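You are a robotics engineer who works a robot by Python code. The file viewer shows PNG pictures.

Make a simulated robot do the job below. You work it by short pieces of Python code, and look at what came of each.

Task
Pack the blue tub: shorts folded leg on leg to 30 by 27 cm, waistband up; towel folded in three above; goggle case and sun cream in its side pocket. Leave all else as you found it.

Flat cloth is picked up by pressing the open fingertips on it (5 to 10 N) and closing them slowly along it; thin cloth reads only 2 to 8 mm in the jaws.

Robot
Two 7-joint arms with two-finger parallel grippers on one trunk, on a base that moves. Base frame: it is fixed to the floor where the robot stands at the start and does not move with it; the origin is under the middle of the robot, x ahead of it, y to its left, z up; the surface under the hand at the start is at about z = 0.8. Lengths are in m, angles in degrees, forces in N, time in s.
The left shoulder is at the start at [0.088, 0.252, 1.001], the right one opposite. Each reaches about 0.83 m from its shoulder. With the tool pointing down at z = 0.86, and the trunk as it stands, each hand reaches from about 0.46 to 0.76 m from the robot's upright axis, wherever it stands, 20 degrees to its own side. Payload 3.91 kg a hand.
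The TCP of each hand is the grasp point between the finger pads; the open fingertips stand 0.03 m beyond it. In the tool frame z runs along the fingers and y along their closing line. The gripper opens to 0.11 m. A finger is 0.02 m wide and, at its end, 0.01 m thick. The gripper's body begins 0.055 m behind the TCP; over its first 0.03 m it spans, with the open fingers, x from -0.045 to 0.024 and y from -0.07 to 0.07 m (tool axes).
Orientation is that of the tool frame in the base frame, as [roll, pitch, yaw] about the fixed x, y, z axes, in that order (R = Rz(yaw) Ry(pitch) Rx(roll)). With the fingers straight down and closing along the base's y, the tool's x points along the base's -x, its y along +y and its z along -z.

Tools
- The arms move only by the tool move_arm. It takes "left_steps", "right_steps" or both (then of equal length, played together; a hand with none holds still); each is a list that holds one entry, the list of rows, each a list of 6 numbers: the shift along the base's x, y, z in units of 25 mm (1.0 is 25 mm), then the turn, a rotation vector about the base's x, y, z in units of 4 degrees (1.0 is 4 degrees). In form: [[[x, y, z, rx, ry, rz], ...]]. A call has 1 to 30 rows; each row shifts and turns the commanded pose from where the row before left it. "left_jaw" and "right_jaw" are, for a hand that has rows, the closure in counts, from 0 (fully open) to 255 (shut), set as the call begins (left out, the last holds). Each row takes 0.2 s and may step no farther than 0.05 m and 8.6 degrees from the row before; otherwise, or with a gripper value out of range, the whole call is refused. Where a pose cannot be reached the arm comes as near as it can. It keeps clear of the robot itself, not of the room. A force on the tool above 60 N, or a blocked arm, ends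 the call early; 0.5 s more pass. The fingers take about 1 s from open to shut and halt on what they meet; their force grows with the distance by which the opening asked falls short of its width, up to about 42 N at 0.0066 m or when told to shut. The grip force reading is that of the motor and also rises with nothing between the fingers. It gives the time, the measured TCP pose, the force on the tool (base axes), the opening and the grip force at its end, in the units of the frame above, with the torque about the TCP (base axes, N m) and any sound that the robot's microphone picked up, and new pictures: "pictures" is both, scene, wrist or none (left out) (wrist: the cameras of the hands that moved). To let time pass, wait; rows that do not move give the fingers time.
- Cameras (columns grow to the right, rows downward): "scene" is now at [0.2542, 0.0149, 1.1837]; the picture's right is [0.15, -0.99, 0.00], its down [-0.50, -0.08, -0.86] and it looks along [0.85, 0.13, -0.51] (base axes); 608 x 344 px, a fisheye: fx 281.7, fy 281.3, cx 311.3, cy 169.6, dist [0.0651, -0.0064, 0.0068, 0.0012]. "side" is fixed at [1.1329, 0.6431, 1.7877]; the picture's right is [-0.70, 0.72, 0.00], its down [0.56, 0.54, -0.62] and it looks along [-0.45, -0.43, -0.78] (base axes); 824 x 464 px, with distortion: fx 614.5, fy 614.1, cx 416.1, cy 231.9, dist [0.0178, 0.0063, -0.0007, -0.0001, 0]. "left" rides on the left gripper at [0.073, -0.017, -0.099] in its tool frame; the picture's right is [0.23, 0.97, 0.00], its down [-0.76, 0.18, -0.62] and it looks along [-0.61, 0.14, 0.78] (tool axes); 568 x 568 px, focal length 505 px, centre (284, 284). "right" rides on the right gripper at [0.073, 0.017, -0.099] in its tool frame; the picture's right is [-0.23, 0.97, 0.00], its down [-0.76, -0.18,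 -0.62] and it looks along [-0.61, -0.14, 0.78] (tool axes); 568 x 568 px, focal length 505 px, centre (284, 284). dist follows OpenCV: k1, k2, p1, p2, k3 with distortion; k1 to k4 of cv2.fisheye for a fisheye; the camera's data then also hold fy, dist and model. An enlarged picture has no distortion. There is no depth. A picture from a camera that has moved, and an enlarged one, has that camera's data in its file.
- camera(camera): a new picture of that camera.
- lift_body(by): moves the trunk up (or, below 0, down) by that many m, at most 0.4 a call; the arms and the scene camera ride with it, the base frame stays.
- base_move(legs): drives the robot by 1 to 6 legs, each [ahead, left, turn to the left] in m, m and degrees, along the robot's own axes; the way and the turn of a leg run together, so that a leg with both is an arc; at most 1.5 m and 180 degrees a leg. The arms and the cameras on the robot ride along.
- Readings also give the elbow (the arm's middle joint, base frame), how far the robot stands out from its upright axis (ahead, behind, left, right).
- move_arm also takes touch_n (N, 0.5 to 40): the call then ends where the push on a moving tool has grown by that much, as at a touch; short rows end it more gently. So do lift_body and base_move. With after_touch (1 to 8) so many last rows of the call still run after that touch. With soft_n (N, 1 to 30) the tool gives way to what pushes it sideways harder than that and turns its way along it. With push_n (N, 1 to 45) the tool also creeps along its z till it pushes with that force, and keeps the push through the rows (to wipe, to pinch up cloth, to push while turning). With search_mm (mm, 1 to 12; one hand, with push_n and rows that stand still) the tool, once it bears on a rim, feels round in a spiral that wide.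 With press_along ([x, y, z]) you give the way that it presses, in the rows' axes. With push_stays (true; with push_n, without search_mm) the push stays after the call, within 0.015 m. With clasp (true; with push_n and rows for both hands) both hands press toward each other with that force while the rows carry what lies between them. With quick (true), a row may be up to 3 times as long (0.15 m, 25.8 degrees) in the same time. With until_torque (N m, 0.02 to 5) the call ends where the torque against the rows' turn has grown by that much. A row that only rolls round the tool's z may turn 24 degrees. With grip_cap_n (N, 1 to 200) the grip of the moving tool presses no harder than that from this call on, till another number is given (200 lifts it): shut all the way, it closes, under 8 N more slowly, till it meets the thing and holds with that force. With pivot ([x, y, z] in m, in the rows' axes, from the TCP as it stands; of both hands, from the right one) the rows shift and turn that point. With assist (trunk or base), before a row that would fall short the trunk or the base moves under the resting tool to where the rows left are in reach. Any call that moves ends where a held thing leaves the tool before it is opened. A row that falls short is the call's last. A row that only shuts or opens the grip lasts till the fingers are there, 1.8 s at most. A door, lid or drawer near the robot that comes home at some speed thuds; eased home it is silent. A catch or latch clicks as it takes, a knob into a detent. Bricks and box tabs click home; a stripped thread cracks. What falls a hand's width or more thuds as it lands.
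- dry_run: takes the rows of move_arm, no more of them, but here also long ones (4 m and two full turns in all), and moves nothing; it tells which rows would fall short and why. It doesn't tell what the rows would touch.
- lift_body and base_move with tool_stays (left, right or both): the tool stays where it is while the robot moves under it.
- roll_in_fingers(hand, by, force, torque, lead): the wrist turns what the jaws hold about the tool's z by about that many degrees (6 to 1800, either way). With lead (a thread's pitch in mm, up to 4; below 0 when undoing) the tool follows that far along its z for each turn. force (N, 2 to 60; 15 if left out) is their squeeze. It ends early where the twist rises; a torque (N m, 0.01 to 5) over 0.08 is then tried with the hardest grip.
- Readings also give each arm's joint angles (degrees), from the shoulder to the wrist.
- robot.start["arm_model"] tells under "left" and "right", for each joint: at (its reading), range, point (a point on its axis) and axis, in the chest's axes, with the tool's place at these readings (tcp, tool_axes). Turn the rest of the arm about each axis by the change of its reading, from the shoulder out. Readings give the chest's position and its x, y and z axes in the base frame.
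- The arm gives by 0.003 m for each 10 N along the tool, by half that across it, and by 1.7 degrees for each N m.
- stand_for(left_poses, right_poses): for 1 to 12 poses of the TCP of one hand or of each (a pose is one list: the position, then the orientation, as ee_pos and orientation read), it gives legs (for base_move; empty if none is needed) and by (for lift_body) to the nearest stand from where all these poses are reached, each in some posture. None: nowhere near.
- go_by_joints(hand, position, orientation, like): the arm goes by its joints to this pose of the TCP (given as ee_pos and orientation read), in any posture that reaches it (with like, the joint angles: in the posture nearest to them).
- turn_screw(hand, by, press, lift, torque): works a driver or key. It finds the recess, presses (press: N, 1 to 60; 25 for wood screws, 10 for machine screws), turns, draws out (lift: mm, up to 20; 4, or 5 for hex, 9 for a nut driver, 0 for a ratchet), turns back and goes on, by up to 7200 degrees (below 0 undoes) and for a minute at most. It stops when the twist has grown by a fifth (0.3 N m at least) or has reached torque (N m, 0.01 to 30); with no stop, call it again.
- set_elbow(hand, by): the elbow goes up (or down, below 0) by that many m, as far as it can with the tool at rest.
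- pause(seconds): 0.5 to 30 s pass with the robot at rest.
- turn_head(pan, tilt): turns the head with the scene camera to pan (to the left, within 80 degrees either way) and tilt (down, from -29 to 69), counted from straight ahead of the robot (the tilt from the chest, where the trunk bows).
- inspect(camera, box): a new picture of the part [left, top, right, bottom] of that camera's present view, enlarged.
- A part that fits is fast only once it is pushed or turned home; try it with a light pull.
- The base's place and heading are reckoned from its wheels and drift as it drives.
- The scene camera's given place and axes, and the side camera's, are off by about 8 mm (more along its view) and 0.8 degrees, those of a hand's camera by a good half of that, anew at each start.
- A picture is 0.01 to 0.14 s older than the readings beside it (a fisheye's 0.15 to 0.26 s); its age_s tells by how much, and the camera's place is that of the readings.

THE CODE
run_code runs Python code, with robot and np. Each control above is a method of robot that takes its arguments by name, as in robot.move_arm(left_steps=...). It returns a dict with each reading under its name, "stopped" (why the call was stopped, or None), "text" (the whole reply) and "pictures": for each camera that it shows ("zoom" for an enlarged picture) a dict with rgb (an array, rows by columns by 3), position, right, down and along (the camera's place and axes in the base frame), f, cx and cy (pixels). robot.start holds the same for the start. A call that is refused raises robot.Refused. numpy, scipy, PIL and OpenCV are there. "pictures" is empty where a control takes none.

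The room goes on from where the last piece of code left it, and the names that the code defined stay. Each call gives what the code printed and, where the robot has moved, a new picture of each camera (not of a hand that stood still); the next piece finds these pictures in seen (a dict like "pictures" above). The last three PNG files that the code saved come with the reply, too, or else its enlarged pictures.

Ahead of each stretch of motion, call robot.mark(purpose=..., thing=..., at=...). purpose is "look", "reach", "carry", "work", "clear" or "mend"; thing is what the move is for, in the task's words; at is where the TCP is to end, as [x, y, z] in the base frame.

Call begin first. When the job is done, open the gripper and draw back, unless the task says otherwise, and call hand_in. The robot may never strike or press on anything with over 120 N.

Request:
begin()

```text
The code runs in /workdir/runs/start0.
time_s: 0.0
left_ee_pos: [0.4787, 0.3173, 1.0202]
left_orientation: [180.0, 0.4, -179.9]
left_wrist_force: [0.0, 0.0, 0.0]
left_ft_torque: [0.0, 0.0, 0.0]
left_width: 0.1099
left_gripper_force: 0.1
left_joint angles: [6.1, 130.9, 45.5, 102.6, 125.4, -89.5, 38.5]
left_elbow: [0.2211, 0.4891, 1.1942]
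right_ee_pos: [0.462, -0.0836, 0.9923]
right_orientation: [179.7, -0.1, -179.8]
right_wrist_force: [0.0, 0.0, 0.0]
right_ft_torque: [0.0, 0.0, 0.0]
right_width: 0.1099
right_gripper_force: 0.1
right_joint angles: [149.6, 26.7, -87.6, 102.3, -66.0, 97.6, -102.5]
right_elbow: [0.3711, -0.3749, 1.128]
trunk travel left (down, up): [-0.26, 0.254]
robot x, y, heading: [0.002, -0.0014, 0.2]
stands out: [0.53, 0.32, 0.57, 0.44]
chest position: [0.0713, 0.0001, 1.0124]
chest axes: [[0.8121, 0.0, -0.5835], [0.0, 1.0, 0.0], [0.5835, 0.0, 0.8121]]
head pan, tilt: [8.7, 30.7]
at 0 s; pictures: scene, right, left, side
```

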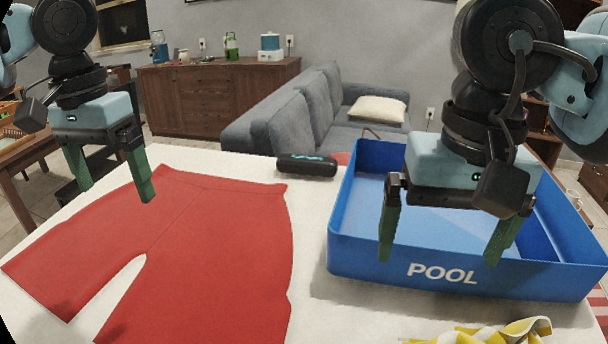

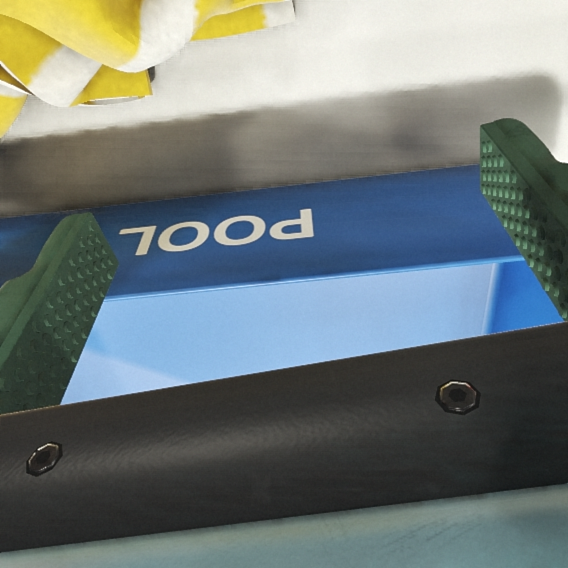

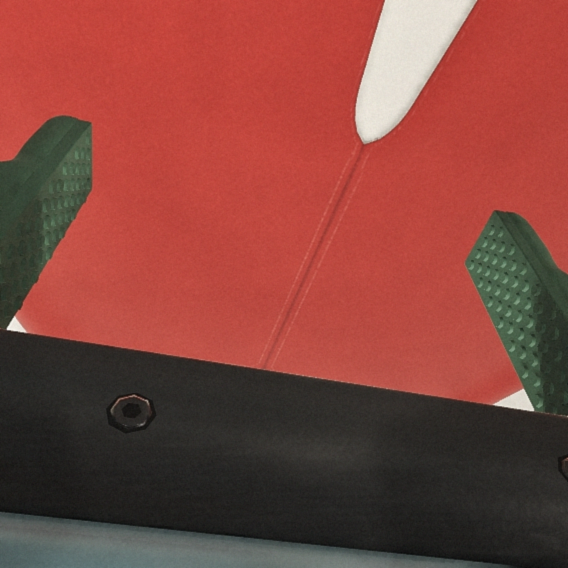

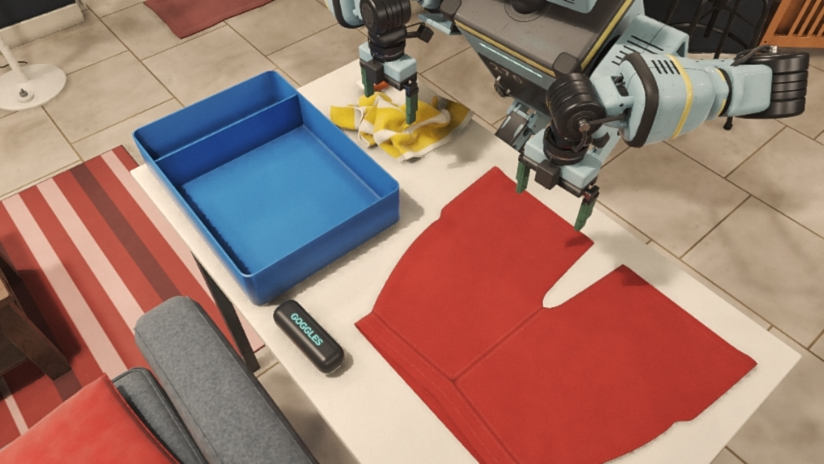

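```python
import pprint
print(robot.start.keys())
for k,v in robot.start.items():
    if k not in ('pictures','text'): print(k, v)
for k,v in robot.start['pictures'].items():
    print(k,{a:b for a,b in v.items() if a!='rgb'})
from PIL import Image
r=robot.inspect(camera='side',box=[300,40,500,180])
Image.fromarray(r['pictures']['zoom']['rgb']).save('z1.png')
print({a:b for a,b in r['pictures']['zoom'].items() if a!='rgb'}, r['pictures']['zoom']['rgb'].shape)
r=robot.inspect(camera='side',box=[110,50,430,330])
Image.fromarray(r['pictures']['zoom']['rgb']).save('z2.png')
```

```text
dict_keys(['stopped', 'text', 'time_s', 'left_ee_pos', 'left_orientation', 'left_wrist_force', 'left_ft_torque', 'left_width', 'left_gripper_force', 'left_joint angles', 'left_elbow', 'right_ee_pos', 'right_orientation', 'right_wrist_force', 'right_ft_torque', 'right_width', 'right_gripper_force', 'right_joint angles', 'right_elbow', 'trunk travel left (down, up)', 'robot x, y, heading', 'stands out', 'chest position', 'chest axes', 'head pan, tilt', 'pictures', 'arm_model'])
stopped None
time_s 0.0
left_ee_pos [0.4787, 0.3173, 1.0202]
left_orientation [180.0, 0.4, -179.9]
left_wrist_force [0.0, 0.0, 0.0]
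left_ft_torque [0.0, 0.0, 0.0]
left_width 0.1099
left_gripper_force 0.1
left_joint angles [6.1, 130.9, 45.5, 102.6, 125.4, -89.5, 38.5]
left_elbow [0.2211, 0.4891, 1.1942]
right_ee_pos [0.462, -0.0836, 0.9923]
right_orientation [179.7, -0.1, -179.8]
right_wrist_force [0.0, 0.0, 0.0]
right_ft_torque [0.0, 0.0, 0.0]
right_width 0.1099
right_gripper_force 0.1
right_joint angles [149.6, 26.7, -87.6, 102.3, -66.0, 97.6, -102.5]
right_elbow [0.3711, -0.3749, 1.128]
trunk travel left (down, up) [-0.26, 0.254]
robot x, y, heading [0.002, -0.0014, 0.2]
stands out [0.53, 0.32, 0.57, 0.44]
chest position [0.0713, 0.0001, 1.0124]
chest axes [[0.8121, 0.0, -0.5835], [0.0, 1.0, 0.0], [0.5835, 0.0, 0.8121]]
head pan, tilt [8.7, 30.7]
arm_model {'left': {'at': [6.13, 130.95, 45.53, 102.64, 125.43, -89.47, 38.52], 'range': [[-66.0, 170.0], [-23.0, 147.0], [-147.0, 147.0], [2.0, 144.0], [-164.0, 164.0], [-115.0, 115.0], [-172.0, 172.0]], 'point': [[0.02, 0.182, 0.0], [0.02, 0.252, 0.0], [0.013, 0.3274, 0.0651], [0.0159, 0.4893, 0.2352], [0.0808, 0.4473, 0.3028], [0.2143, 0.3174, 0.3975], [0.2466, 0.3174, 0.353]], 'axis': [[0.0, -1.0, 0.0], [0.9943, 0.0, 0.1068], [0.07, -0.7553, -0.6516], [0.766, 0.4591, -0.4499], [-0.6388, 0.6217, -0.4533], [-0.5025, -0.7832, -0.3661], [-0.5886, -0.0003, 0.8084]], 'slides': [False, False, False, False, False, False, False], 'tcp': [0.3261, 0.3175, 0.2439], 'tool_axes': [[-0.8084, -0.0013, -0.5886], [-0.0013, 1.0, -0.0005], [0.5886, 0.0003, -0.8084]]}, 'right': {'at': [149.62, 26.66, -87.61, 102.26, -65.99, 97.61, -102.49], 'range': [[-66.0, 170.0], [-23.0, 147.0], [-147.0, 147.0], [2.0, 144.0], [-164.0, 164.0], [-115.0, 115.0], [-172.0, 172.0]], 'point': [[0.02, -0.182, 0.0], [0.02, -0.252, 0.0], [0.0651, -0.2968, 0.077], [0.1761, -0.3745, 0.2688], [0.1995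, -0.2869, 0.3171], [0.2184, -0.0847, 0.3661], [0.2504, -0.0844, 0.3214]], 'axis': [[0.0, -1.0, 0.0], [0.8627, 0.0, -0.5058], [0.452, -0.4487, 0.771], [-0.8714, -0.0372, 0.4892], [0.0905, 0.9678, 0.2347], [-0.7951, 0.2121, -0.5682], [0.5824, 0.0058, -0.8129]], 'slides': [False, False, False, False, False, False, False], 'tcp': [0.3291, -0.0836, 0.2117], 'tool_axes': [[-0.8128, -0.0043, -0.5825], [-0.0069, 1.0, 0.0023], [0.5824, 0.0058, -0.8129]]}}
scene {'position': array([0.2542, 0.0149, 1.1837]), 'right': array([ 0.1505, -0.9886,  0.    ]), 'down': array([-0.5044, -0.0768, -0.86  ]), 'along': array([ 0.8502,  0.1294, -0.5102]), 'f': 281.7, 'cx': 311.3, 'cy': 169.6, 'fy': 281.3, 'dist': array([ 0.0651, -0.0064,  0.0068,  0.0012]), 'model': 'fisheye', 'age_s': 0.203}
right {'position': array([ 0.3884, -0.0683,  1.0918]), 'right': array([0.2248, 0.9744, 0.0032]), 'down': array([ 0.763 , -0.1781,  0.6213]), 'along': array([ 0.6059, -0.1372, -0.7836]), 'f': 505.2, 'cx': 284.0, 'cy': 284.0, 'age_s': 0.025}
left {'position': array([0.4052, 0.3007, 1.1187]), 'right': array([-0.2269,  0.974 , -0.0031]), 'down': array([0.7579, 0.1786, 0.6275]), 'along': array([ 0.6116,  0.1399, -0.7787]), 'f': 505.2, 'cx': 284.0, 'cy': 284.0, 'age_s': 0.042}
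side {'position': array([1.1329, 0.6431, 1.7877]), 'right': array([-0.6962,  0.7178,  0.    ]), 'down': array([ 0.5606,  0.5437, -0.6246]), 'along': array([-0.4484, -0.4349, -0.7809]), 'f': 614.5, 'cx': 416.1, 'cy': 231.9, 'fy': 614.1, 'dist': array([ 0.0178,  0.0063, -0.0007, -0.0001,  0.    ]), 'model': 'radial', 'age_s': 0.025}
{'position': array([1.1329, 0.6431, 1.7877]), 'right': array([-0.6962,  0.7178,  0.    ]), 'down': array([ 0.5606,  0.5437, -0.6246]), 'along': array([-0.4484, -0.4349, -0.7809]), 'f': 2022.6, 'cx': 464.8, 'cy': 630.5, 'age_s': 0.025} (460, 824, 3)
at 0 s; pictures: z1.png, z2.png
```

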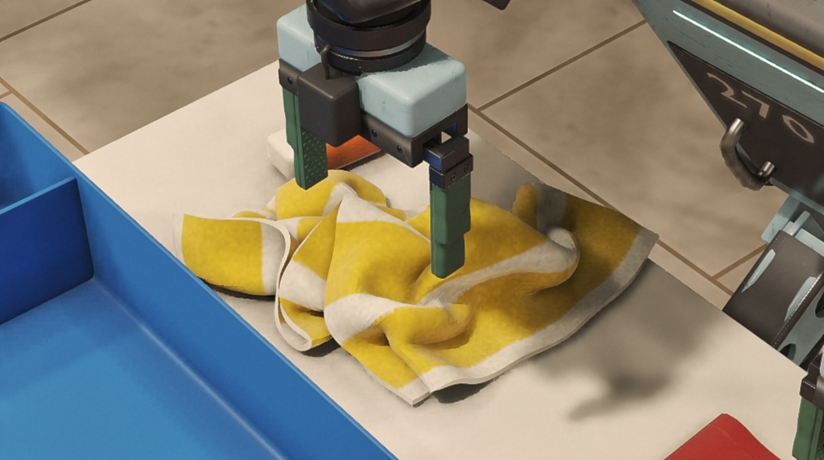

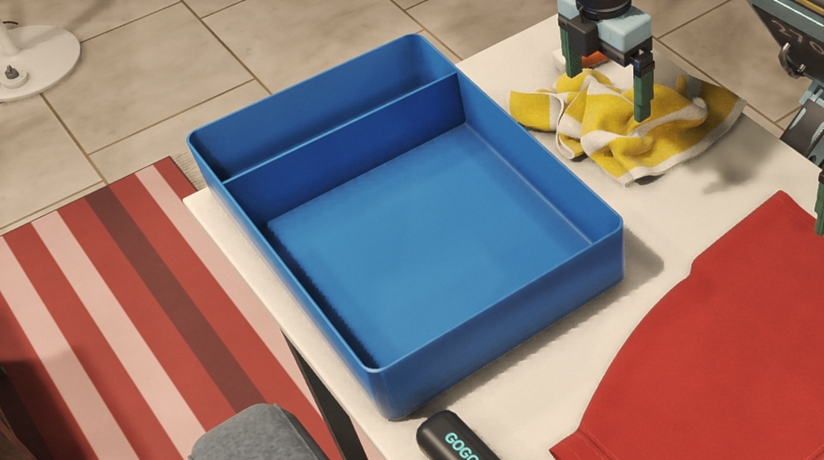

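```python
import cv2, numpy as np
from PIL import Image, ImageDraw
from scipy.spatial.transform import Rotation as Rot
def proj(cam,P):
    P=np.asarray(P,float); sh=P.shape[:-1]; P=P.reshape(-1,3)
    d=P-cam['position']
    X=d@cam['right']; Y=d@cam['down']; Z=d@cam['along']
    fx=cam['f']; fy=cam.get('fy',fx)
    m=cam.get('model',None)
    if m=='fisheye':
        r=np.hypot(X,Y); th=np.arctan2(r,Z); k=cam['dist']
        td=th*(1+k[0]*th**2+k[1]*th**4+k[2]*th**6+k[3]*th**8)
        s=td/np.maximum(r,1e-9); u=fx*X*s+cam['cx']; v=fy*Y*s+cam['cy']
    else:
        Z=np.where(Z<1e-3,1e-3,Z)
        x=X/Z;y=Y/Z
        if m=='radial':
            k1,k2,p1,p2,k3=cam['dist']; r2=x*x+y*y
            c=1+k1*r2+k2*r2*r2+k3*r2**3
            x,y=x*c+2*p1*x*y+p2*(r2+2*x*x), y*c+p1*(r2+2*y*y)+2*p2*x*y
        u=fx*x+cam['cx']; v=fy*y+cam['cy']
    return np.stack([u,v],-1).reshape(sh+(2,))
def ray(cam,uv):
    fx=cam['f']; fy=cam.get('fy',fx); m=cam.get('model',None)
    K=np.array([[fx,0,cam['cx']],[0,fy,cam['cy']],[0,0,1.]])
    p=np.array([[uv]],float)
    if m=='fisheye':
        xd=(uv[0]-cam['cx'])/fx; yd=(uv[1]-cam['cy'])/fy; td=np.hypot(xd,yd); k=cam['dist']; th=td
        for _ in range(30):
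            f=th*(1+k[0]*th**2+k[1]*th**4+k[2]*th**6+k[3]*th**8)-td
            th-=f/(1+3*k[0]*th**2+5*k[1]*th**4+7*k[2]*th**6+9*k[3]*th**8)
        s=np.sin(th)/max(td,1e-9); x,y,z=xd*s,yd*s,np.cos(th)
    elif m=='radial':
        x,y=cv2.undistortPoints(p,K,np.array(cam['dist']))[0,0]; z=1
    else:
        x=(uv[0]-cam['cx'])/fx; y=(uv[1]-cam['cy'])/fy; z=1
    d=x*cam['right']+y*cam['down']+z*cam['along']
    return d/np.linalg.norm(d)
def hit(cam,uv,z=0.8):
    d=ray(cam,uv); t=(z-cam['position'][2])/d[2]
    return cam['position']+t*d
def tri(*obs):
    A=np.zeros((3,3));b=np.zeros(3)
    for cam,uv in obs:
        d=ray(cam,uv);M=np.eye(3)-np.outer(d,d);A+=M;b+=M@cam['position']
    p=np.linalg.solve(A,b)
    res=[np.linalg.norm(np.cross(ray(c,u),p-c['position'])) for c,u in obs]
    return p.round(4),np.round(res,4)
def ortho(cam,x0,x1,y0,y1,z=0.8,res=0.001,grid=0.05,name=None):
    # up = +x, left=+y
    xs=np.arange(x1,x0,-res); ys=np.arange(y1,y0,-res)
    X,Y=np.meshgrid(xs,ys,indexing='ij')
    P=np.stack([X,Y,np.full_like(X,z)],-1)
    uv=proj(cam,P).astype(np.float32)
    im=cv2.remap(np.ascontiguousarray(cam['rgb']),uv[...,0],uv[...,1],cv2.INTER_CUBIC)
    raw=im.copy()
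    if grid:
        ov=im.copy()
        for x in np.arange(np.ceil(x0/grid)*grid,x1,grid):
            r=int(round((x1-x)/res)); cv2.line(ov,(0,r),(im.shape[1],r),(0,0,0),1)
        for y in np.arange(np.ceil(y0/grid)*grid,y1,grid):
            c=int(round((y1-y)/res)); cv2.line(ov,(c,0),(c,im.shape[0]),(0,0,0),1)
        im=cv2.addWeighted(ov,0.25,im,0.75,0)
        for x in np.arange(np.ceil(x0/grid)*grid,x1,grid):
            r=int(round((x1-x)/res)); cv2.putText(im,'%.2f'%x,(2,r-2),0,0.4,(0,255,0),1)
        for y in np.arange(np.ceil(y0/grid)*grid,y1,grid):
            c=int(round((y1-y)/res)); cv2.putText(im,'%.2f'%y,(c-14,12),0,0.36,(0,255,0),1)
    if name: Image.fromarray(im).save(name)
    return raw
S0=robot.start['pictures']
ortho(S0['side'],0.1,1.0,-0.55,0.8,z=0.8,res=0.00125,name='o1.png');
ortho(S0['scene'],0.1,1.0,-0.55,0.8,z=0.8,res=0.00125,name='o2.png');
```

```text
at 0 s; pictures: o1.png, o2.png
```

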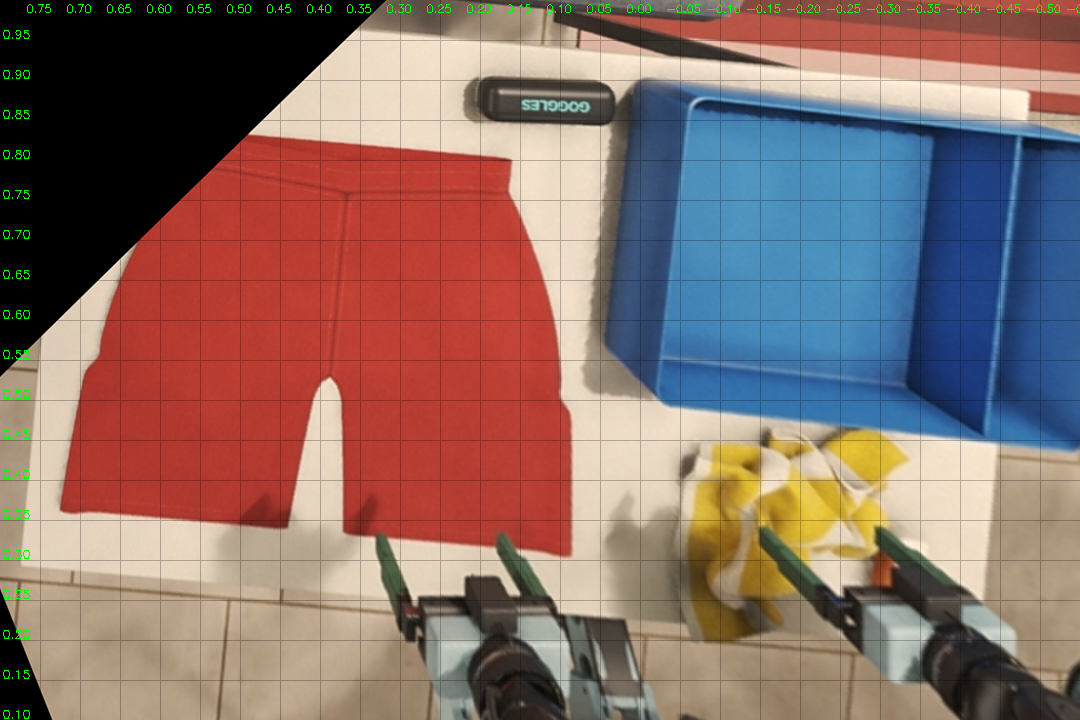

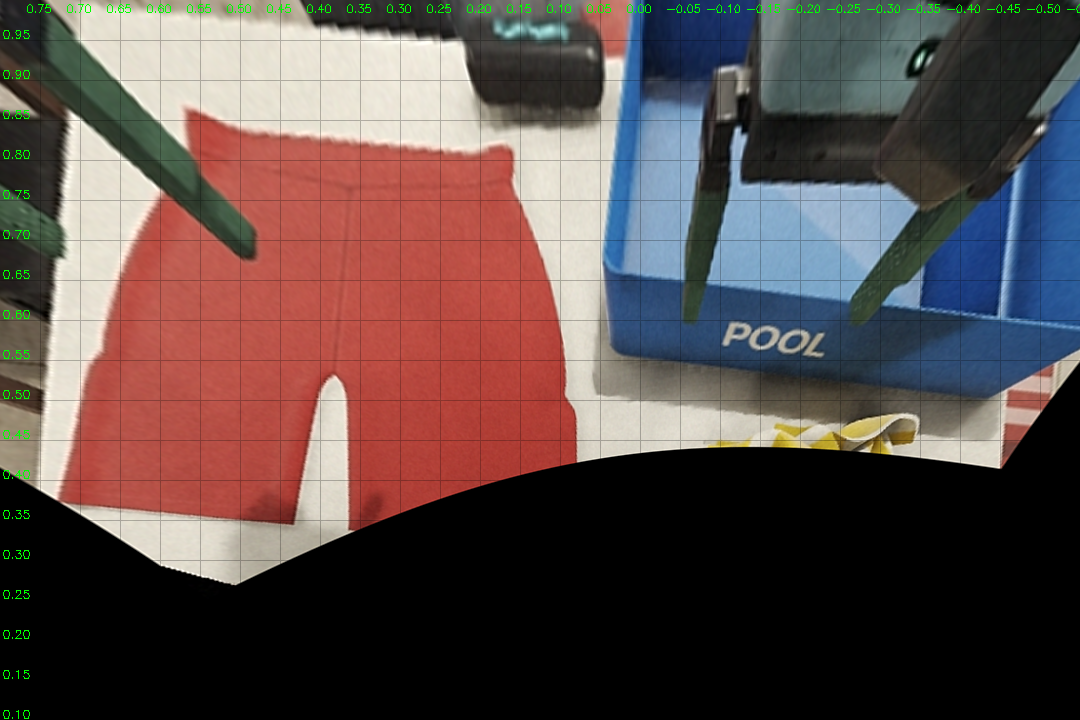

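```python
robot.mark(purpose='look',thing='towel, sun cream and shorts',at=[0.462,-0.0836,0.9923])
r=robot.turn_head(pan=0,tilt=64)
print(r['text'])
C1=r['pictures']['scene']
print({a:b for a,b in C1.items() if a!='rgb'})
ortho(C1,0.1,1.0,-0.55,0.8,z=0.8,res=0.00125,name='o2.png');
```

```text
time_s: 1.4
left_ee_pos: [0.4787, 0.3174, 1.0202]
left_orientation: [180.0, 0.4, -179.9]
left_wrist_force: [-0.1, 0.1, -0.1]
left_ft_torque: [-0.01, -0.01, 0.0]
left_width: 0.1099
left_gripper_force: 0.0
left_joint angles: [6.1, 130.9, 45.5, 102.6, 125.4, -89.5, 38.5]
left_elbow: [0.2211, 0.4891, 1.1942]
right_ee_pos: [0.462, -0.0836, 0.9923]
right_orientation: [179.7, -0.1, -179.8]
right_wrist_force: [0.0, 0.0, 0.0]
right_ft_torque: [0.0, -0.01, 0.0]
right_width: 0.1099
right_gripper_force: 0.0
right_joint angles: [149.6, 26.7, -87.6, 102.3, -66.0, 97.6, -102.5]
right_elbow: [0.3711, -0.3749, 1.128]
trunk travel left (down, up): [-0.26, 0.254]
robot x, y, heading: [0.002, -0.0014, 0.2]
stands out: [0.53, 0.32, 0.57, 0.44]
chest position: [0.0713, 0.0001, 1.0124]
chest axes: [[0.8121, 0.0, -0.5835], [0.0, 1.0, 0.0], [0.5835, 0.0, 0.8121]]
head pan, tilt: [0.1, 64.1]
{'position': array([0.2226, 0.    , 1.134 ]), 'right': array([ 0.0011, -1.    ,  0.    ]), 'down': array([-0.8994, -0.001 , -0.4371]), 'along': array([ 4.371e-01,  5.000e-04, -8.994e-01]), 'f': 281.7, 'cx': 311.3, 'cy': 169.6, 'fy': 281.3, 'dist': array([ 0.0651, -0.0064,  0.0068,  0.0012]), 'model': 'fisheye', 'age_s': 0.198}
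at 1 s; pictures: scene, side, o2.png
```

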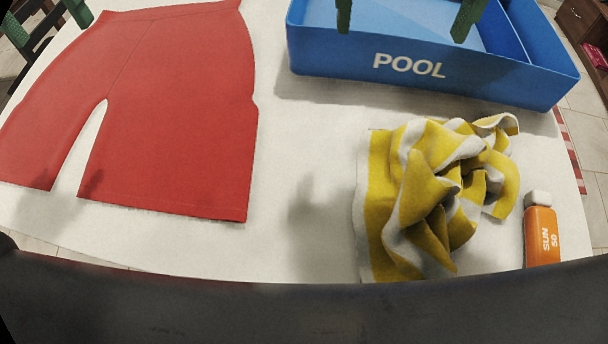

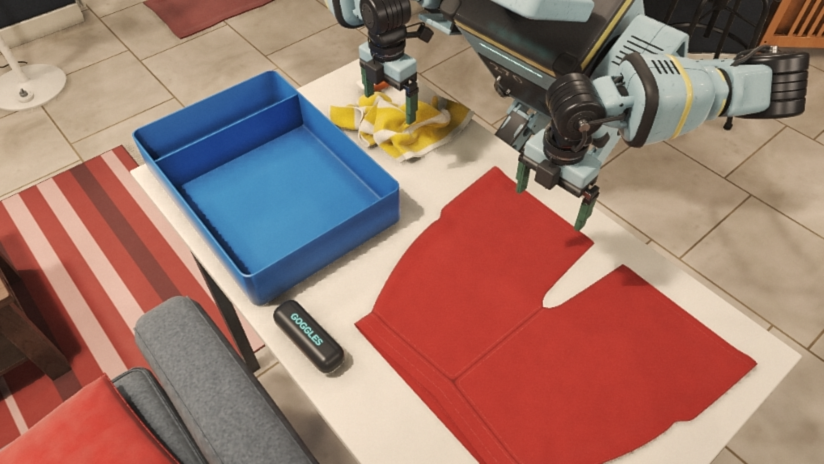

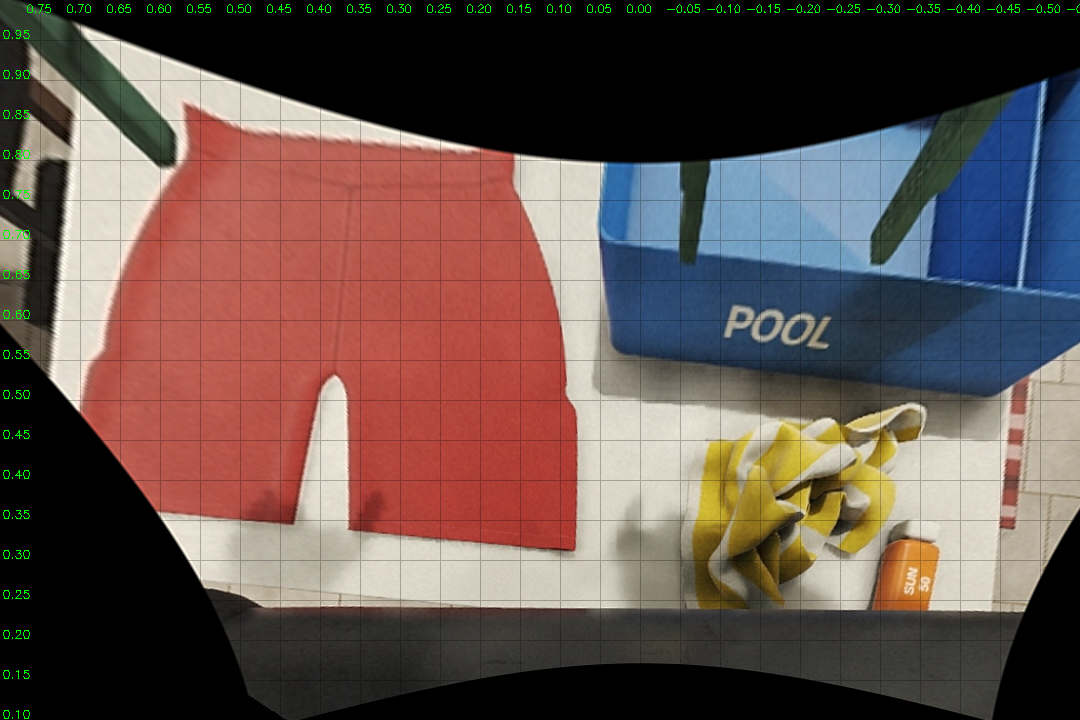

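```python
def zoom(cam,box,name=None):
    r=robot.inspect(camera=cam,box=[int(b) for b in box]); z=r['pictures']['zoom']
    if name: Image.fromarray(z['rgb']).save(name)
    return z
Zt=zoom('scene',[330,90,590,300],'z1.png')
Zw=zoom('scene',[50,0,270,110],'z2.png')
Zs=zoom('side',[330,150,800,464],'z3.png')
```

```text
at 1 s; pictures: z1.png, z2.png, z3.png
```

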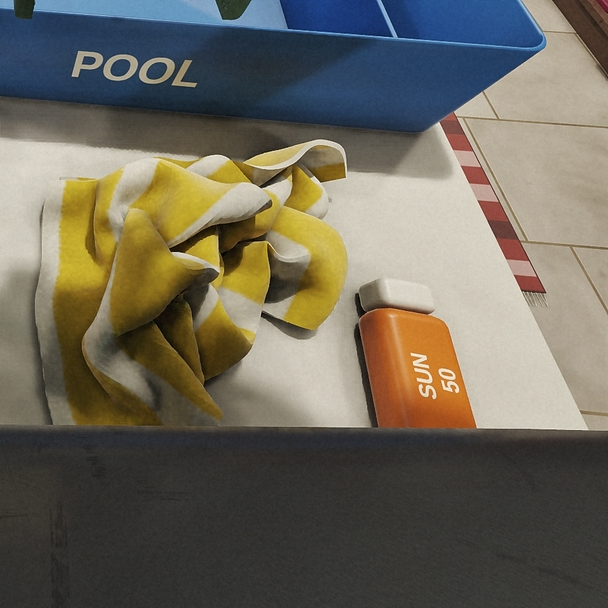

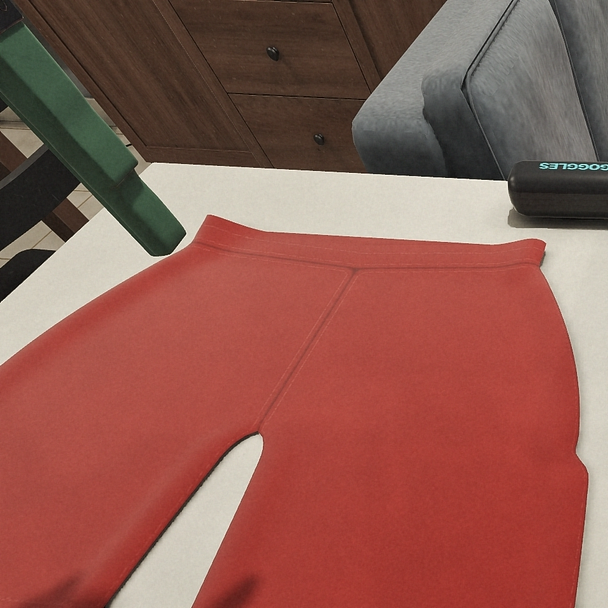

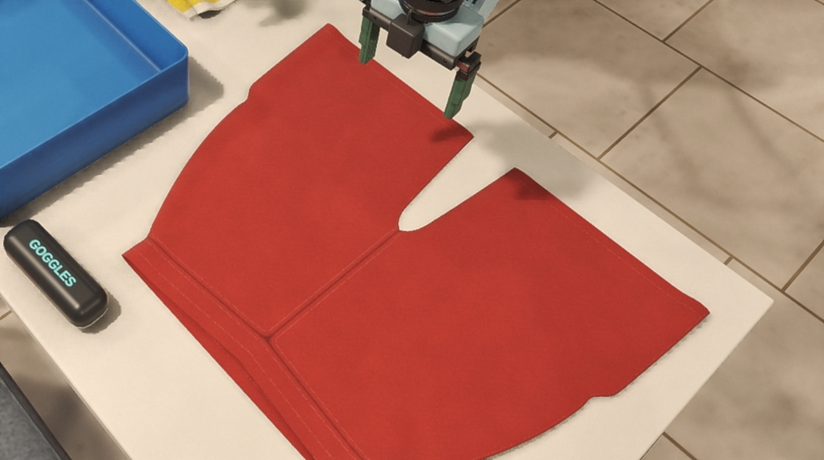

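```python
ims=[]
for z in (0.895,):
    for c,n in ((S0['side'],'a'),(S0['scene'],'b'),(C1,'c')):
        ortho(c,0.42,0.98,-0.55,0.12,z=z,res=0.001,name='t%s.png'%n)
```

```text
at 1 s; pictures: ta.png, tb.png, tc.png
```

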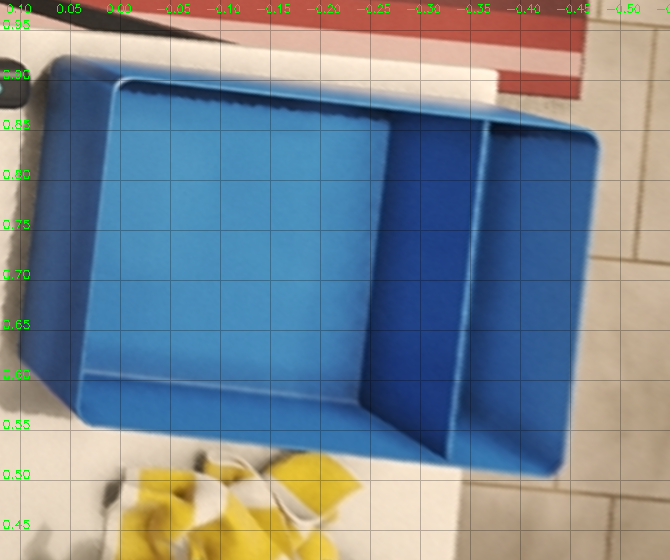

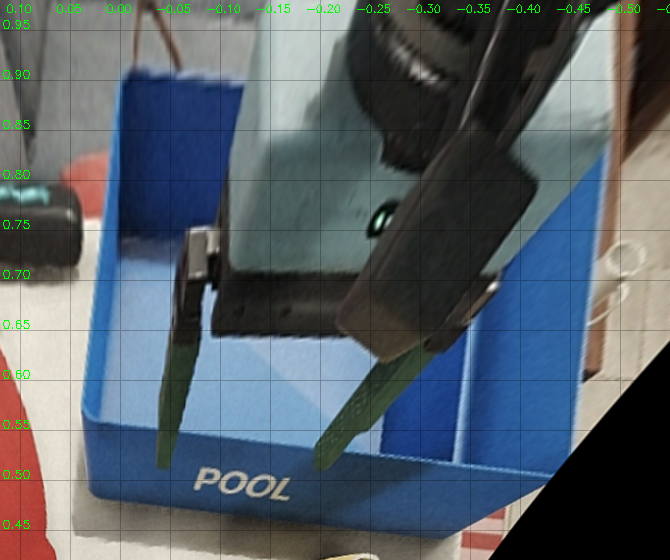

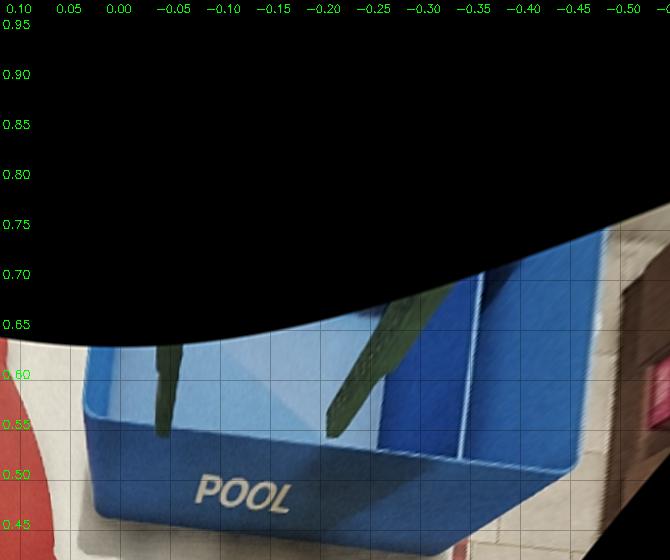

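```python
side=S0['side']
z=zoom('side',[120,200,320,400],'z1.png')
z2=zoom('side',[440,0,824,220],'z2.png')
print('leg foot',hit(side,(252,369),0.0), 'leg top',hit(side,(195,258),0.6))
for n,uv in dict(farR=(131,171),nearR=(356,59),nearL=(801,355)).items(): print(n,hit(side,uv,0.8))
AM=robot.start['arm_model']
def Rm(rpy): return Rot.from_euler('xyz',rpy,degrees=True).as_matrix()
def fk(hand,q,full=False):
    m=AM[hand]; R=np.eye(3); t=np.zeros(3); pts=[];axs=[]
    for i in range(7):
        p=R@np.array(m['point'][i])+t; a=R@np.array(m['axis'][i]); a/=np.linalg.norm(a)
        pts.append(p);axs.append(a)
        Ri=Rot.from_rotvec(a*np.radians(q[i]-m['at'][i])).as_matrix()
        R=Ri@R; t=Ri@(t-p)+p
    P=R@np.array(m['tcp'])+t; Rt=R@np.array(m['tool_axes']).T
    return (P,Rt,np.array(pts),np.array(axs)) if full else (P,Rt)
s=robot.start
Cp=np.array(s['chest position']); Cr=np.array(s['chest axes']).T
for h in ('left','right'):
    P,Rt=fk(h,s[h+'_joint angles']); print(Cp+Cr@P, Rot.from_matrix(Cr@Rt).as_euler('xyz',degrees=True))
# stand options
def sh(u,v,z=0.83):
    a=np.radians(-5); return np.array([0.339+u*np.cos(a)-v*np.sin(a),0.401+u*np.sin(a)+v*np.cos(a),z])
Lp=[list(sh(0.025,v,z))+[180,0,180] for v,z in ((0.30,0.83),(0,1.08),(-0.30,0.84))]
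Rp=[list(sh(0.455,v,z))+[180,0,180] for v,z in ((0.185,0.83),(0,0.98),(-0.185,0.84))]
print(np.round(Lp,3),np.round(Rp,3))
r=robot.stand_for(left_poses=Lp,right_poses=Rp); print(r['text'])
r=robot.stand_for(left_poses=Rp,right_poses=Lp); print(r['text'])
```

```text
leg foot [ 8.64969308e-01 -3.38081019e-01 -2.22044605e-16] leg top [ 0.87591838 -0.3415929   0.6       ]
farR [ 0.88283659 -0.48283     0.8       ]
nearR [ 0.25532443 -0.4298371   0.8       ]
nearL [0.29354629 0.7732393  0.8       ]
[0.47854824 0.3181384  1.01991906] [ 179.98734857    0.321829   -179.86992505]
[ 0.46204226 -0.08366876  0.9921787 ] [ 1.79649642e+02 -7.53162926e-02 -1.79742603e+02]
[[3.90e-01 6.98e-01 8.30e-01 1.80e+02 0.00e+00 1.80e+02]
 [3.64e-01 3.99e-01 1.08e+00 1.80e+02 0.00e+00 1.80e+02]
 [3.38e-01 1.00e-01 8.40e-01 1.80e+02 0.00e+00 1.80e+02]] [[8.08e-01 5.46e-01 8.30e-01 1.80e+02 0.00e+00 1.80e+02]
 [7.92e-01 3.61e-01 9.80e-01 1.80e+02 0.00e+00 1.80e+02]
 [7.76e-01 1.77e-01 8.40e-01 1.80e+02 0.00e+00 1.80e+02]]
legs: None
by: None
legs: None
by: None
at 1 s; pictures: scene, side, z1.png, z2.png
```

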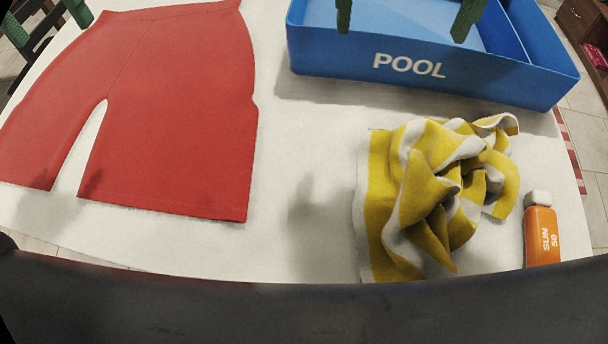

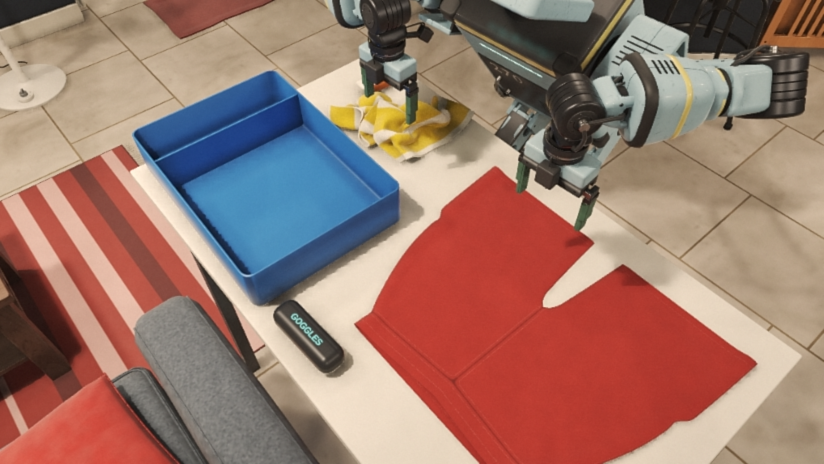

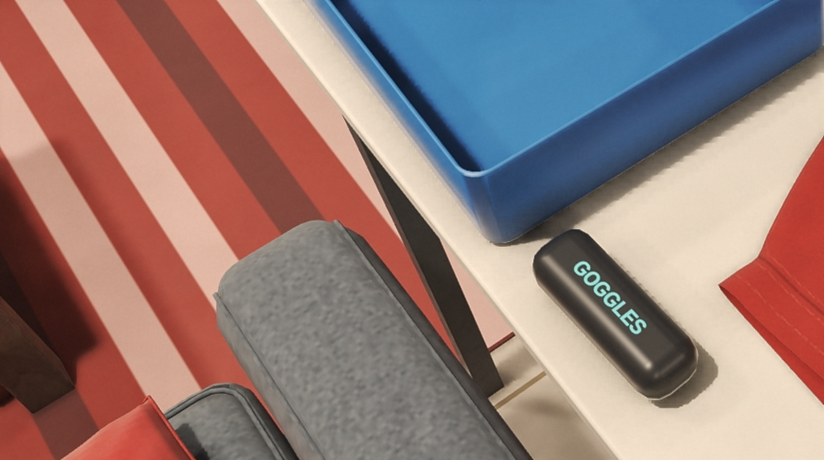

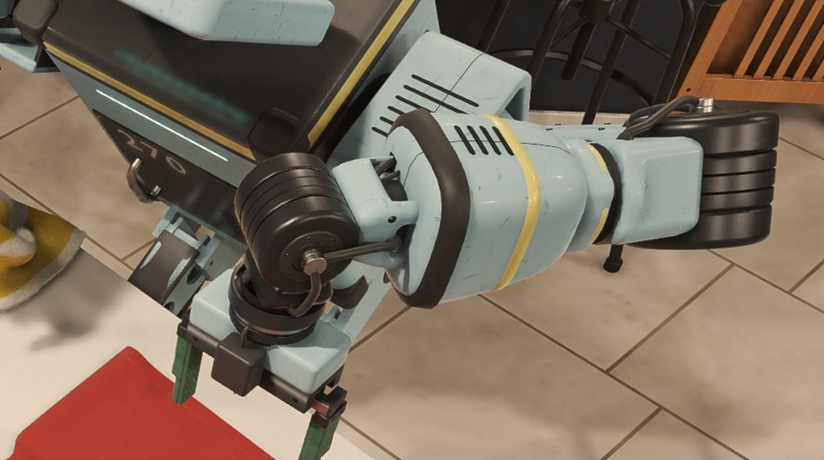

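```python
import time
def rows_between(p0,R0,p1,R1,n=1):
    dp=(np.asarray(p1)-np.asarray(p0))/n/0.025
    rv=Rot.from_matrix(R1@R0.T).as_rotvec(degrees=True)/n/4
    return [list(map(float,np.r_[dp,rv]))]*n
RD=Rm([180,0,180])
pL=np.array(s['left_ee_pos']);RL=Rm(s['left_orientation'])
pR=np.array(s['right_ee_pos']);RR=Rm(s['right_orientation'])
t=time.time()
r=robot.dry_run(left_steps=[rows_between(pL,RL,[0.33,0.1,0.83],RD,2)])
print(r, time.time()-t)
r=robot.dry_run(left_steps=[rows_between(pL,RL,[0.78,0.3,0.83],RD,2)])
print(r)
r=robot.dry_run(left_steps=[rows_between(pL,RL,[0.33,0.35,0.83],RD,2)])
print(r)
```

```text
{'stopped': None, 'text': 'left hand would fall short: row 2 (row 2: joint 2 at its end (1 is at the shoulder); short by 0.007 m and 0.0 degrees; another posture of the arm reaches the last pose; with assist the robot looks for a place from which the rows are in reach)', 'left hand would fall short': 'row 2 (row 2: joint 2 at its end (1 is at the shoulder); short by 0.007 m and 0.0 degrees; another posture of the arm reaches the last pose; with assist the robot looks for a place from which the rows are in reach)', 'pictures': {}} 0.13664650917053223
{'stopped': None, 'text': 'left hand would fall short: row 2 (row 2: joint 2 at its end (1 is at the shoulder); short by 0.134 m and 0.0 degrees; no clear posture reaches the last pose from here; it does with the base 0.1 m ahead and 0.0 to the left; with assist the robot looks for a place from which the rows are in reach)', 'left hand would fall short': 'row 2 (row 2: joint 2 at its end (1 is at the shoulder); short by 0.134 m and 0.0 degrees; no clear posture reaches the last pose from here; it does with the base 0.1 m ahead and 0.0 to the left; with assist the robot looks for a place from which the rows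 are in reach)', 'pictures': {}}
{'stopped': None, 'text': 'every row is in reach', 'every row is in reach': '', 'pictures': {}}
at 1 s; pictures: scene, side
```

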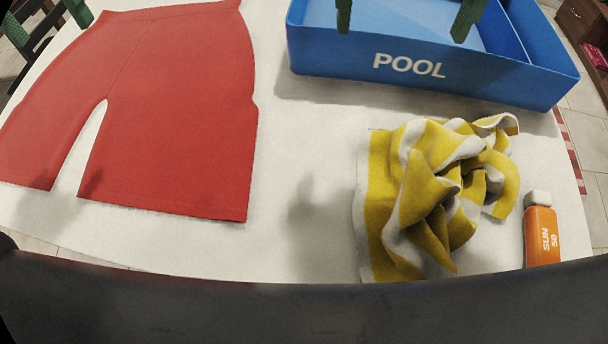

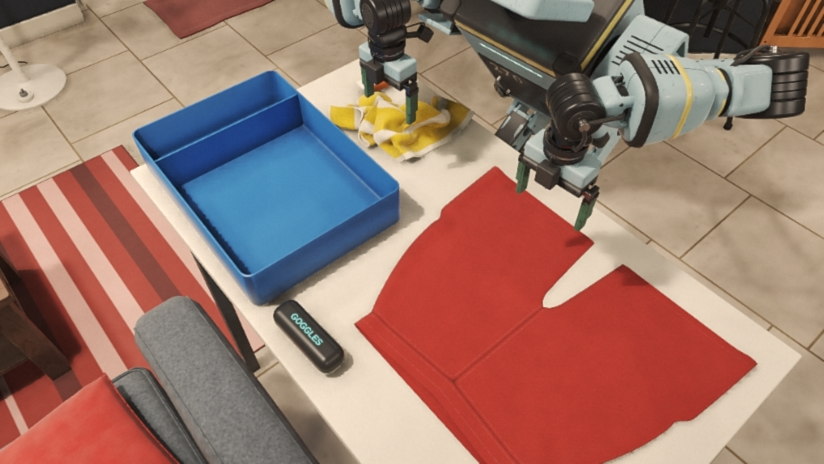

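```python
for n,uv in dict(handle=(503,85),waist=(535,135),chestlow=(520,100),waist2=(510,135)).items():
    d=ray(side,uv); t=(0-side['position'][1])/d[1]; print(n,(side['position']+t*d).round(3))
from scipy.optimize import least_squares
def Rz(a): return Rot.from_euler('z',a,degrees=True).as_matrix()
def Rx(a): return Rot.from_euler('x',a,degrees=True).as_matrix()
def Ry(a): return Rot.from_euler('y',a,degrees=True).as_matrix()
TA=-5.0
def tR(lean=0,roll=0,yaw=0): return Rz(TA)@Rx(roll)@Ry(-lean)@Rz(yaw)@RD
def rel(p,R,st):
    # st=(x,y,heading) -> pose as seen by a robot that stands at the present place
    Rb=Rz(st[2]); q=Rb.T@(np.asarray(p)-[st[0],st[1],0]); 
    cur=BASE; Rc=Rz(cur[2])
    return Rc@q+[cur[0],cur[1],0], Rc@Rb.T@R
BASE=np.array([0.002,-0.0014,0.2])
def stance(v,th,u=-0.301):
    p=sh(u,v); return np.array([p[0],p[1],th+TA])
def path_rows(p0,R0,poses):
    rows=[]
    for p,R in poses:
        rows+=rows_between(p0,R0,p,R,1); p0,R0=p,R
    return rows
def test(th,v0,v1,af,an,b,uf=0.43,bf=None):
    bf=b if bf is None else bf
    L=[];Rr=[]
    n=8
    s0=stance(v0,th)
    L.append(rel(sh(0.03,-0.30,0.95),tR(an),s0));Rr.append(rel(sh(uf,-0.2,0.95),tR(af),s0))
    for i in range(n+1):
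        ph=np.pi*i/n
        k=np.clip((i/n-0.25)/0.5,0,1)
        st=stance(v0+(v1-v0)*k,th)
        L.append(rel(sh(0.03,-0.30*np.cos(ph),0.83+0.25*np.sin(ph)),tR(an,-b*i/n),st))
        Rr.append(rel(sh(uf,-0.2*np.cos(ph),0.83+0.167*np.sin(ph)),tR(af,-bf*i/n),st))
    r=robot.dry_run(left_steps=[path_rows(pL,RL,L)],right_steps=[path_rows(pR,RR,Rr)])
    return r['text']
for a in [(35,-0.42,0.08,10,0,40),(25,-0.40,0.1,20,0,40),(15,-0.40,0.1,25,0,40),(45,-0.42,0.05,0,0,40)]:
    print(a,test(*a),'\n')
```

```text
handle [0.188 0.    0.911]
waist [0.002 0.    0.638]
chestlow [0.107 0.    0.821]
waist2 [0.127 0.    0.72 ]
(35, -0.42, 0.08, 10, 0, 40) left hand would fall short: row 1, 2, 3, 4, 5, 6, 7, 8, 9, 10 (row 1: joint 2 at its end (1 is at the shoulder); short by 0.214 m and 18.0 degrees; another posture of the arm reaches the last pose; with assist the robot looks for a place from which the rows are in reach)
right hand would fall short: row 4, 5, 6 (row 4: the arm is stretched; short by 0.062 m and 4.0 degrees; another posture of the arm reaches the last pose; with assist the robot looks for a place from which the rows are in reach) 

(25, -0.4, 0.1, 20, 0, 40) left hand would fall short: row 1, 2, 3, 4, 5, 6, 7, 8, 9 (row 1: joint 2 at its end (1 is at the shoulder); short by 0.169 m and 10.0 degrees; another posture of the arm reaches the last pose; with assist the robot looks for a place from which the rows are in reach)
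right hand would fall short: row 3, 4, 5, 6 (row 3: the arm is stretched; short by 0.006 m and 0.0 degrees; another posture of the arm reaches the last pose; with assist the robot looks for a place from which the rows are in reach) 

(15, -0.4, 0.1, 25, 0, 40) left hand would fall short: row 1, 2, 3, 4, 5, 6, 7, 8 (row 1: joint 2 at its end (1 is at the shoulder); short by 0.104 m and 4.0 degrees; another posture of the arm reaches the last pose; with assist the robot looks for a place from which the rows are in reach)
right hand would fall short: row 1, 2, 3, 4, 5, 6, 7, 9, 10 (row 1: the arm would meet the robot's body; short by 0.046 m and 4.0 degrees; no clear posture reaches the last pose from here; it does with the base 0.1 m ahead and 0.0 to the left; it does with the tool turned by [16.0, -15.0, 20.0] degrees about the base axes; with assist the robot looks for a place from which the rows are in reach) 

(45, -0.42, 0.05, 0, 0, 40) left hand would fall short: row 1, 2, 3, 4, 5, 6, 7, 8, 9, 10 (row 1: joint 2 at its end (1 is at the shoulder); short by 0.275 m and 24.0 degrees; the last pose is in reach with the trunk moved by 0.05 m; with assist the robot looks for a place from which the rows are in reach)
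right hand would fall short: row 4, 5 (row 4: the arm is stretched; short by 0.035 m and 3.0 degrees; another posture of the arm reaches the last pose; with assist the robot looks for a place from which the rows are in reach)
at 1 s; pictures: scene, side
```

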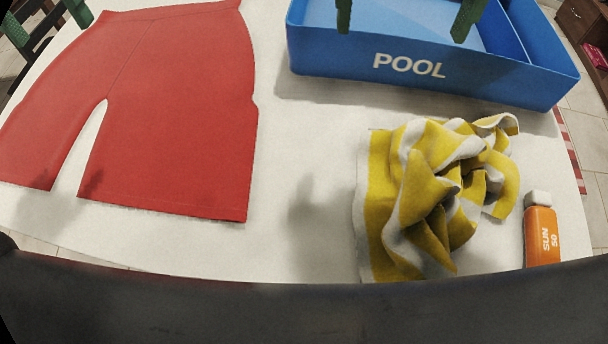

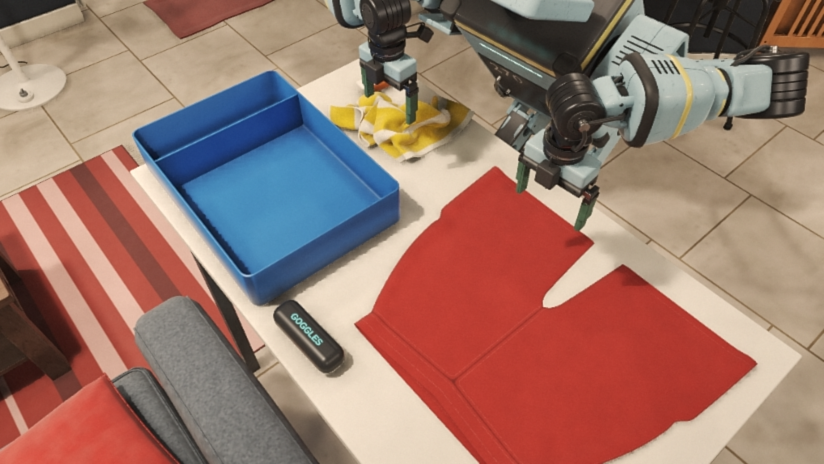

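```python
My=np.diag([1,-1,1.])
def mirror(p,R): return My@p, My@R@My
def foldpath(th,v0,v1,af,an,b,uf=0.43,bf=None,k0=0.25,k1=0.6,n=8,u=-0.301):
    bf=b if bf is None else bf
    L=[];Rr=[]
    s0=stance(v0,th,u)
    L.append(rel(sh(0.03,-0.30,0.93),tR(an),s0));Rr.append(rel(sh(uf,-0.2,0.90),tR(af),s0))
    for i in range(n+1):
        ph=np.pi*i/n
        k=np.clip((i/n-k0)/(k1-k0),0,1)
        st=stance(v0+(v1-v0)*k,th,u)
        L.append(rel(sh(0.03,-0.30*np.cos(ph),0.83+0.25*np.sin(ph)),tR(an,-b*i/n),st))
        Rr.append(rel(sh(uf,-0.2*np.cos(ph),0.83+0.167*np.sin(ph)),tR(af,-bf*i/n),st))
    return L,Rr
def ik(hand,p,R,q0,Cp=Cp,Cr=Cr,w=0.002):
    m=AM[hand]; lo,hi=np.array(m['range']).T
    pc=Cr.T@(np.asarray(p)-Cp); Rc=Cr.T@R; q0=np.clip(np.array(q0,float),lo+1,hi-1)
    def f(q):
        P,Rt=fk(hand,q)
        return np.r_[(P-pc)*10,Rot.from_matrix(Rt@Rc.T).as_rotvec()*2,w*np.radians(q-q0)*5]
    o=least_squares(f,q0,bounds=(lo+0.5,hi-0.5),max_nfev=60)
    P,Rt,pts,_=fk(hand,o.x,True)
    return o.x,np.linalg.norm(P-pc),(Cr@pts.T).T+Cp
for a in [(35,-0.42,0.08,15,0,40),(25,-0.42,0.08,20,0,40),(30,-0.45,0.05,20,0,40),(20,-0.45,0.08,25,0,30)]:
    L,Rr=foldpath(*a)
    print(a)
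    print(' hem  ',robot.dry_run(right_steps=[path_rows(pR,RR,[mirror(*x) for x in L])],left_steps=[[[0,6,0,0,0,0]]+[[0]*6]*(len(L)-1)])['text'])
    print(' waist',robot.dry_run(right_steps=[path_rows(pR,RR,Rr)])['text'])
    print(np.round([np.r_[x[0],y[0]] for x,y in zip(L,Rr)],2))
```

```text
(35, -0.42, 0.08, 15, 0, 40)
 hem   right hand would fall short: row 5, 6, 7, 8 (row 5: the arm would meet the robot's body; short by 0.085 m and 5.0 degrees; another posture of the arm reaches the last pose; with assist the robot looks for a place from which the rows are in reach)
 waist right hand would fall short: row 4, 5 (row 4: the arm is stretched; short by 0.044 m and 4.0 degrees; another posture of the arm reaches the last pose; with assist the robot looks for a place from which the rows are in reach)
[[ 0.34 -0.09  0.93  0.73 -0.24  0.9 ]
 [ 0.34 -0.09  0.83  0.73 -0.24  0.83]
 [ 0.36 -0.07  0.93  0.74 -0.23  0.89]
 [ 0.39 -0.02  1.01  0.76 -0.19  0.95]
 [ 0.35 -0.09  1.06  0.7  -0.28  0.98]
 [ 0.31 -0.14  1.08  0.64 -0.37  1.  ]
 [ 0.29 -0.16  1.06  0.6  -0.42  0.98]
 [ 0.35 -0.08  1.01  0.64 -0.37  0.95]
 [ 0.39 -0.03  0.93  0.66 -0.33  0.89]
 [ 0.4  -0.01  0.83  0.67 -0.32  0.83]]
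(25, -0.42, 0.08, 20, 0, 40)
 hem   right hand would fall short: row 5, 6, 7, 8 (row 5: the arm would meet the robot's body; short by 0.093 m and 5.0 degrees; another posture of the arm reaches the last pose; with assist the robot looks for a place from which the rows are in reach)
 waist right hand would fall short: row 3, 4, 5, 10 (row 3: the arm is stretched; short by 0.039 m and 3.0 degrees; the last pose is in reach with the trunk moved by -0.05 m; with assist the robot looks for a place from which the rows are in reach)
[[ 0.35 -0.03  0.93  0.76 -0.11  0.9 ]
 [ 0.35 -0.03  0.83  0.76 -0.11  0.83]
 [ 0.36 -0.01  0.93  0.76 -0.09  0.89]
 [ 0.39  0.05  1.01  0.78 -0.06  0.95]
 [ 0.36 -0.03  1.06  0.73 -0.16  0.98]
 [ 0.33 -0.08  1.08  0.69 -0.25  1.  ]
 [ 0.32 -0.11  1.06  0.66 -0.31  0.98]
 [ 0.36 -0.02  1.01  0.69 -0.25  0.95]
 [ 0.39  0.04  0.93  0.71 -0.21  0.89]
 [ 0.39  0.06  0.83  0.72 -0.2   0.83]]
(30, -0.45, 0.05, 20, 0, 40)
 hem   right hand would fall short: row 5, 6, 7, 8 (row 5: the arm would meet the robot's body; short by 0.073 m and 3.0 degrees; another posture of the arm reaches the last pose; with assist the robot looks for a place from which the rows are in reach)
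 waist right hand would fall short: row 3, 4, 5 (row 3: the arm is stretched; short by 0.032 m and 2.0 degrees; another posture of the arm reaches the last pose; with assist the robot looks for a place from which the rows are in reach)
[[ 0.36 -0.04  0.93  0.76 -0.15  0.9 ]
 [ 0.36 -0.04  0.83  0.76 -0.15  0.83]
 [ 0.38 -0.02  0.93  0.77 -0.13  0.89]
 [ 0.41  0.04  1.01  0.79 -0.1   0.95]
 [ 0.37 -0.03  1.06  0.73 -0.2   0.98]
 [ 0.34 -0.09  1.08  0.68 -0.28  1.  ]
 [ 0.32 -0.11  1.06  0.65 -0.34  0.98]
 [ 0.37 -0.03  1.01  0.68 -0.29  0.95]
 [ 0.4   0.03  0.93  0.7  -0.25  0.89]
 [ 0.41  0.05  0.83  0.71 -0.23  0.83]]
(20, -0.45, 0.08, 25, 0, 30)
 hem   right hand would fall short: row 5, 6, 7, 8 (row 5: the arm would meet the robot's body; short by 0.101 m and 4.0 degrees; another posture of the arm reaches the last pose; with assist the robot looks for a place from which the rows are in reach)
 waist right hand would fall short: row 1, 2, 3, 4, 5, 6 (row 1: the arm would meet the robot's body; short by 0.043 m and 4.0 degrees; another posture of the arm reaches the last pose; with assist the robot looks for a place from which the rows are in reach)
[[ 0.36  0.03  0.93  0.77 -0.01  0.9 ]
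 [ 0.36  0.03  0.83  0.77 -0.01  0.83]
 [ 0.37  0.05  0.93  0.78  0.    0.89]
 [ 0.39  0.11  1.01  0.79  0.04  0.95]
 [ 0.36  0.02  1.06  0.75 -0.08  0.98]
 [ 0.34 -0.05  1.08  0.71 -0.18  1.  ]
 [ 0.33 -0.08  1.06  0.69 -0.25  0.98]
 [ 0.36  0.01  1.01  0.71 -0.19  0.95]
 [ 0.38  0.07  0.93  0.73 -0.15  0.89]
 [ 0.39  0.09  0.83  0.73 -0.14  0.83]]
at 1 s; pictures: scene, side
```

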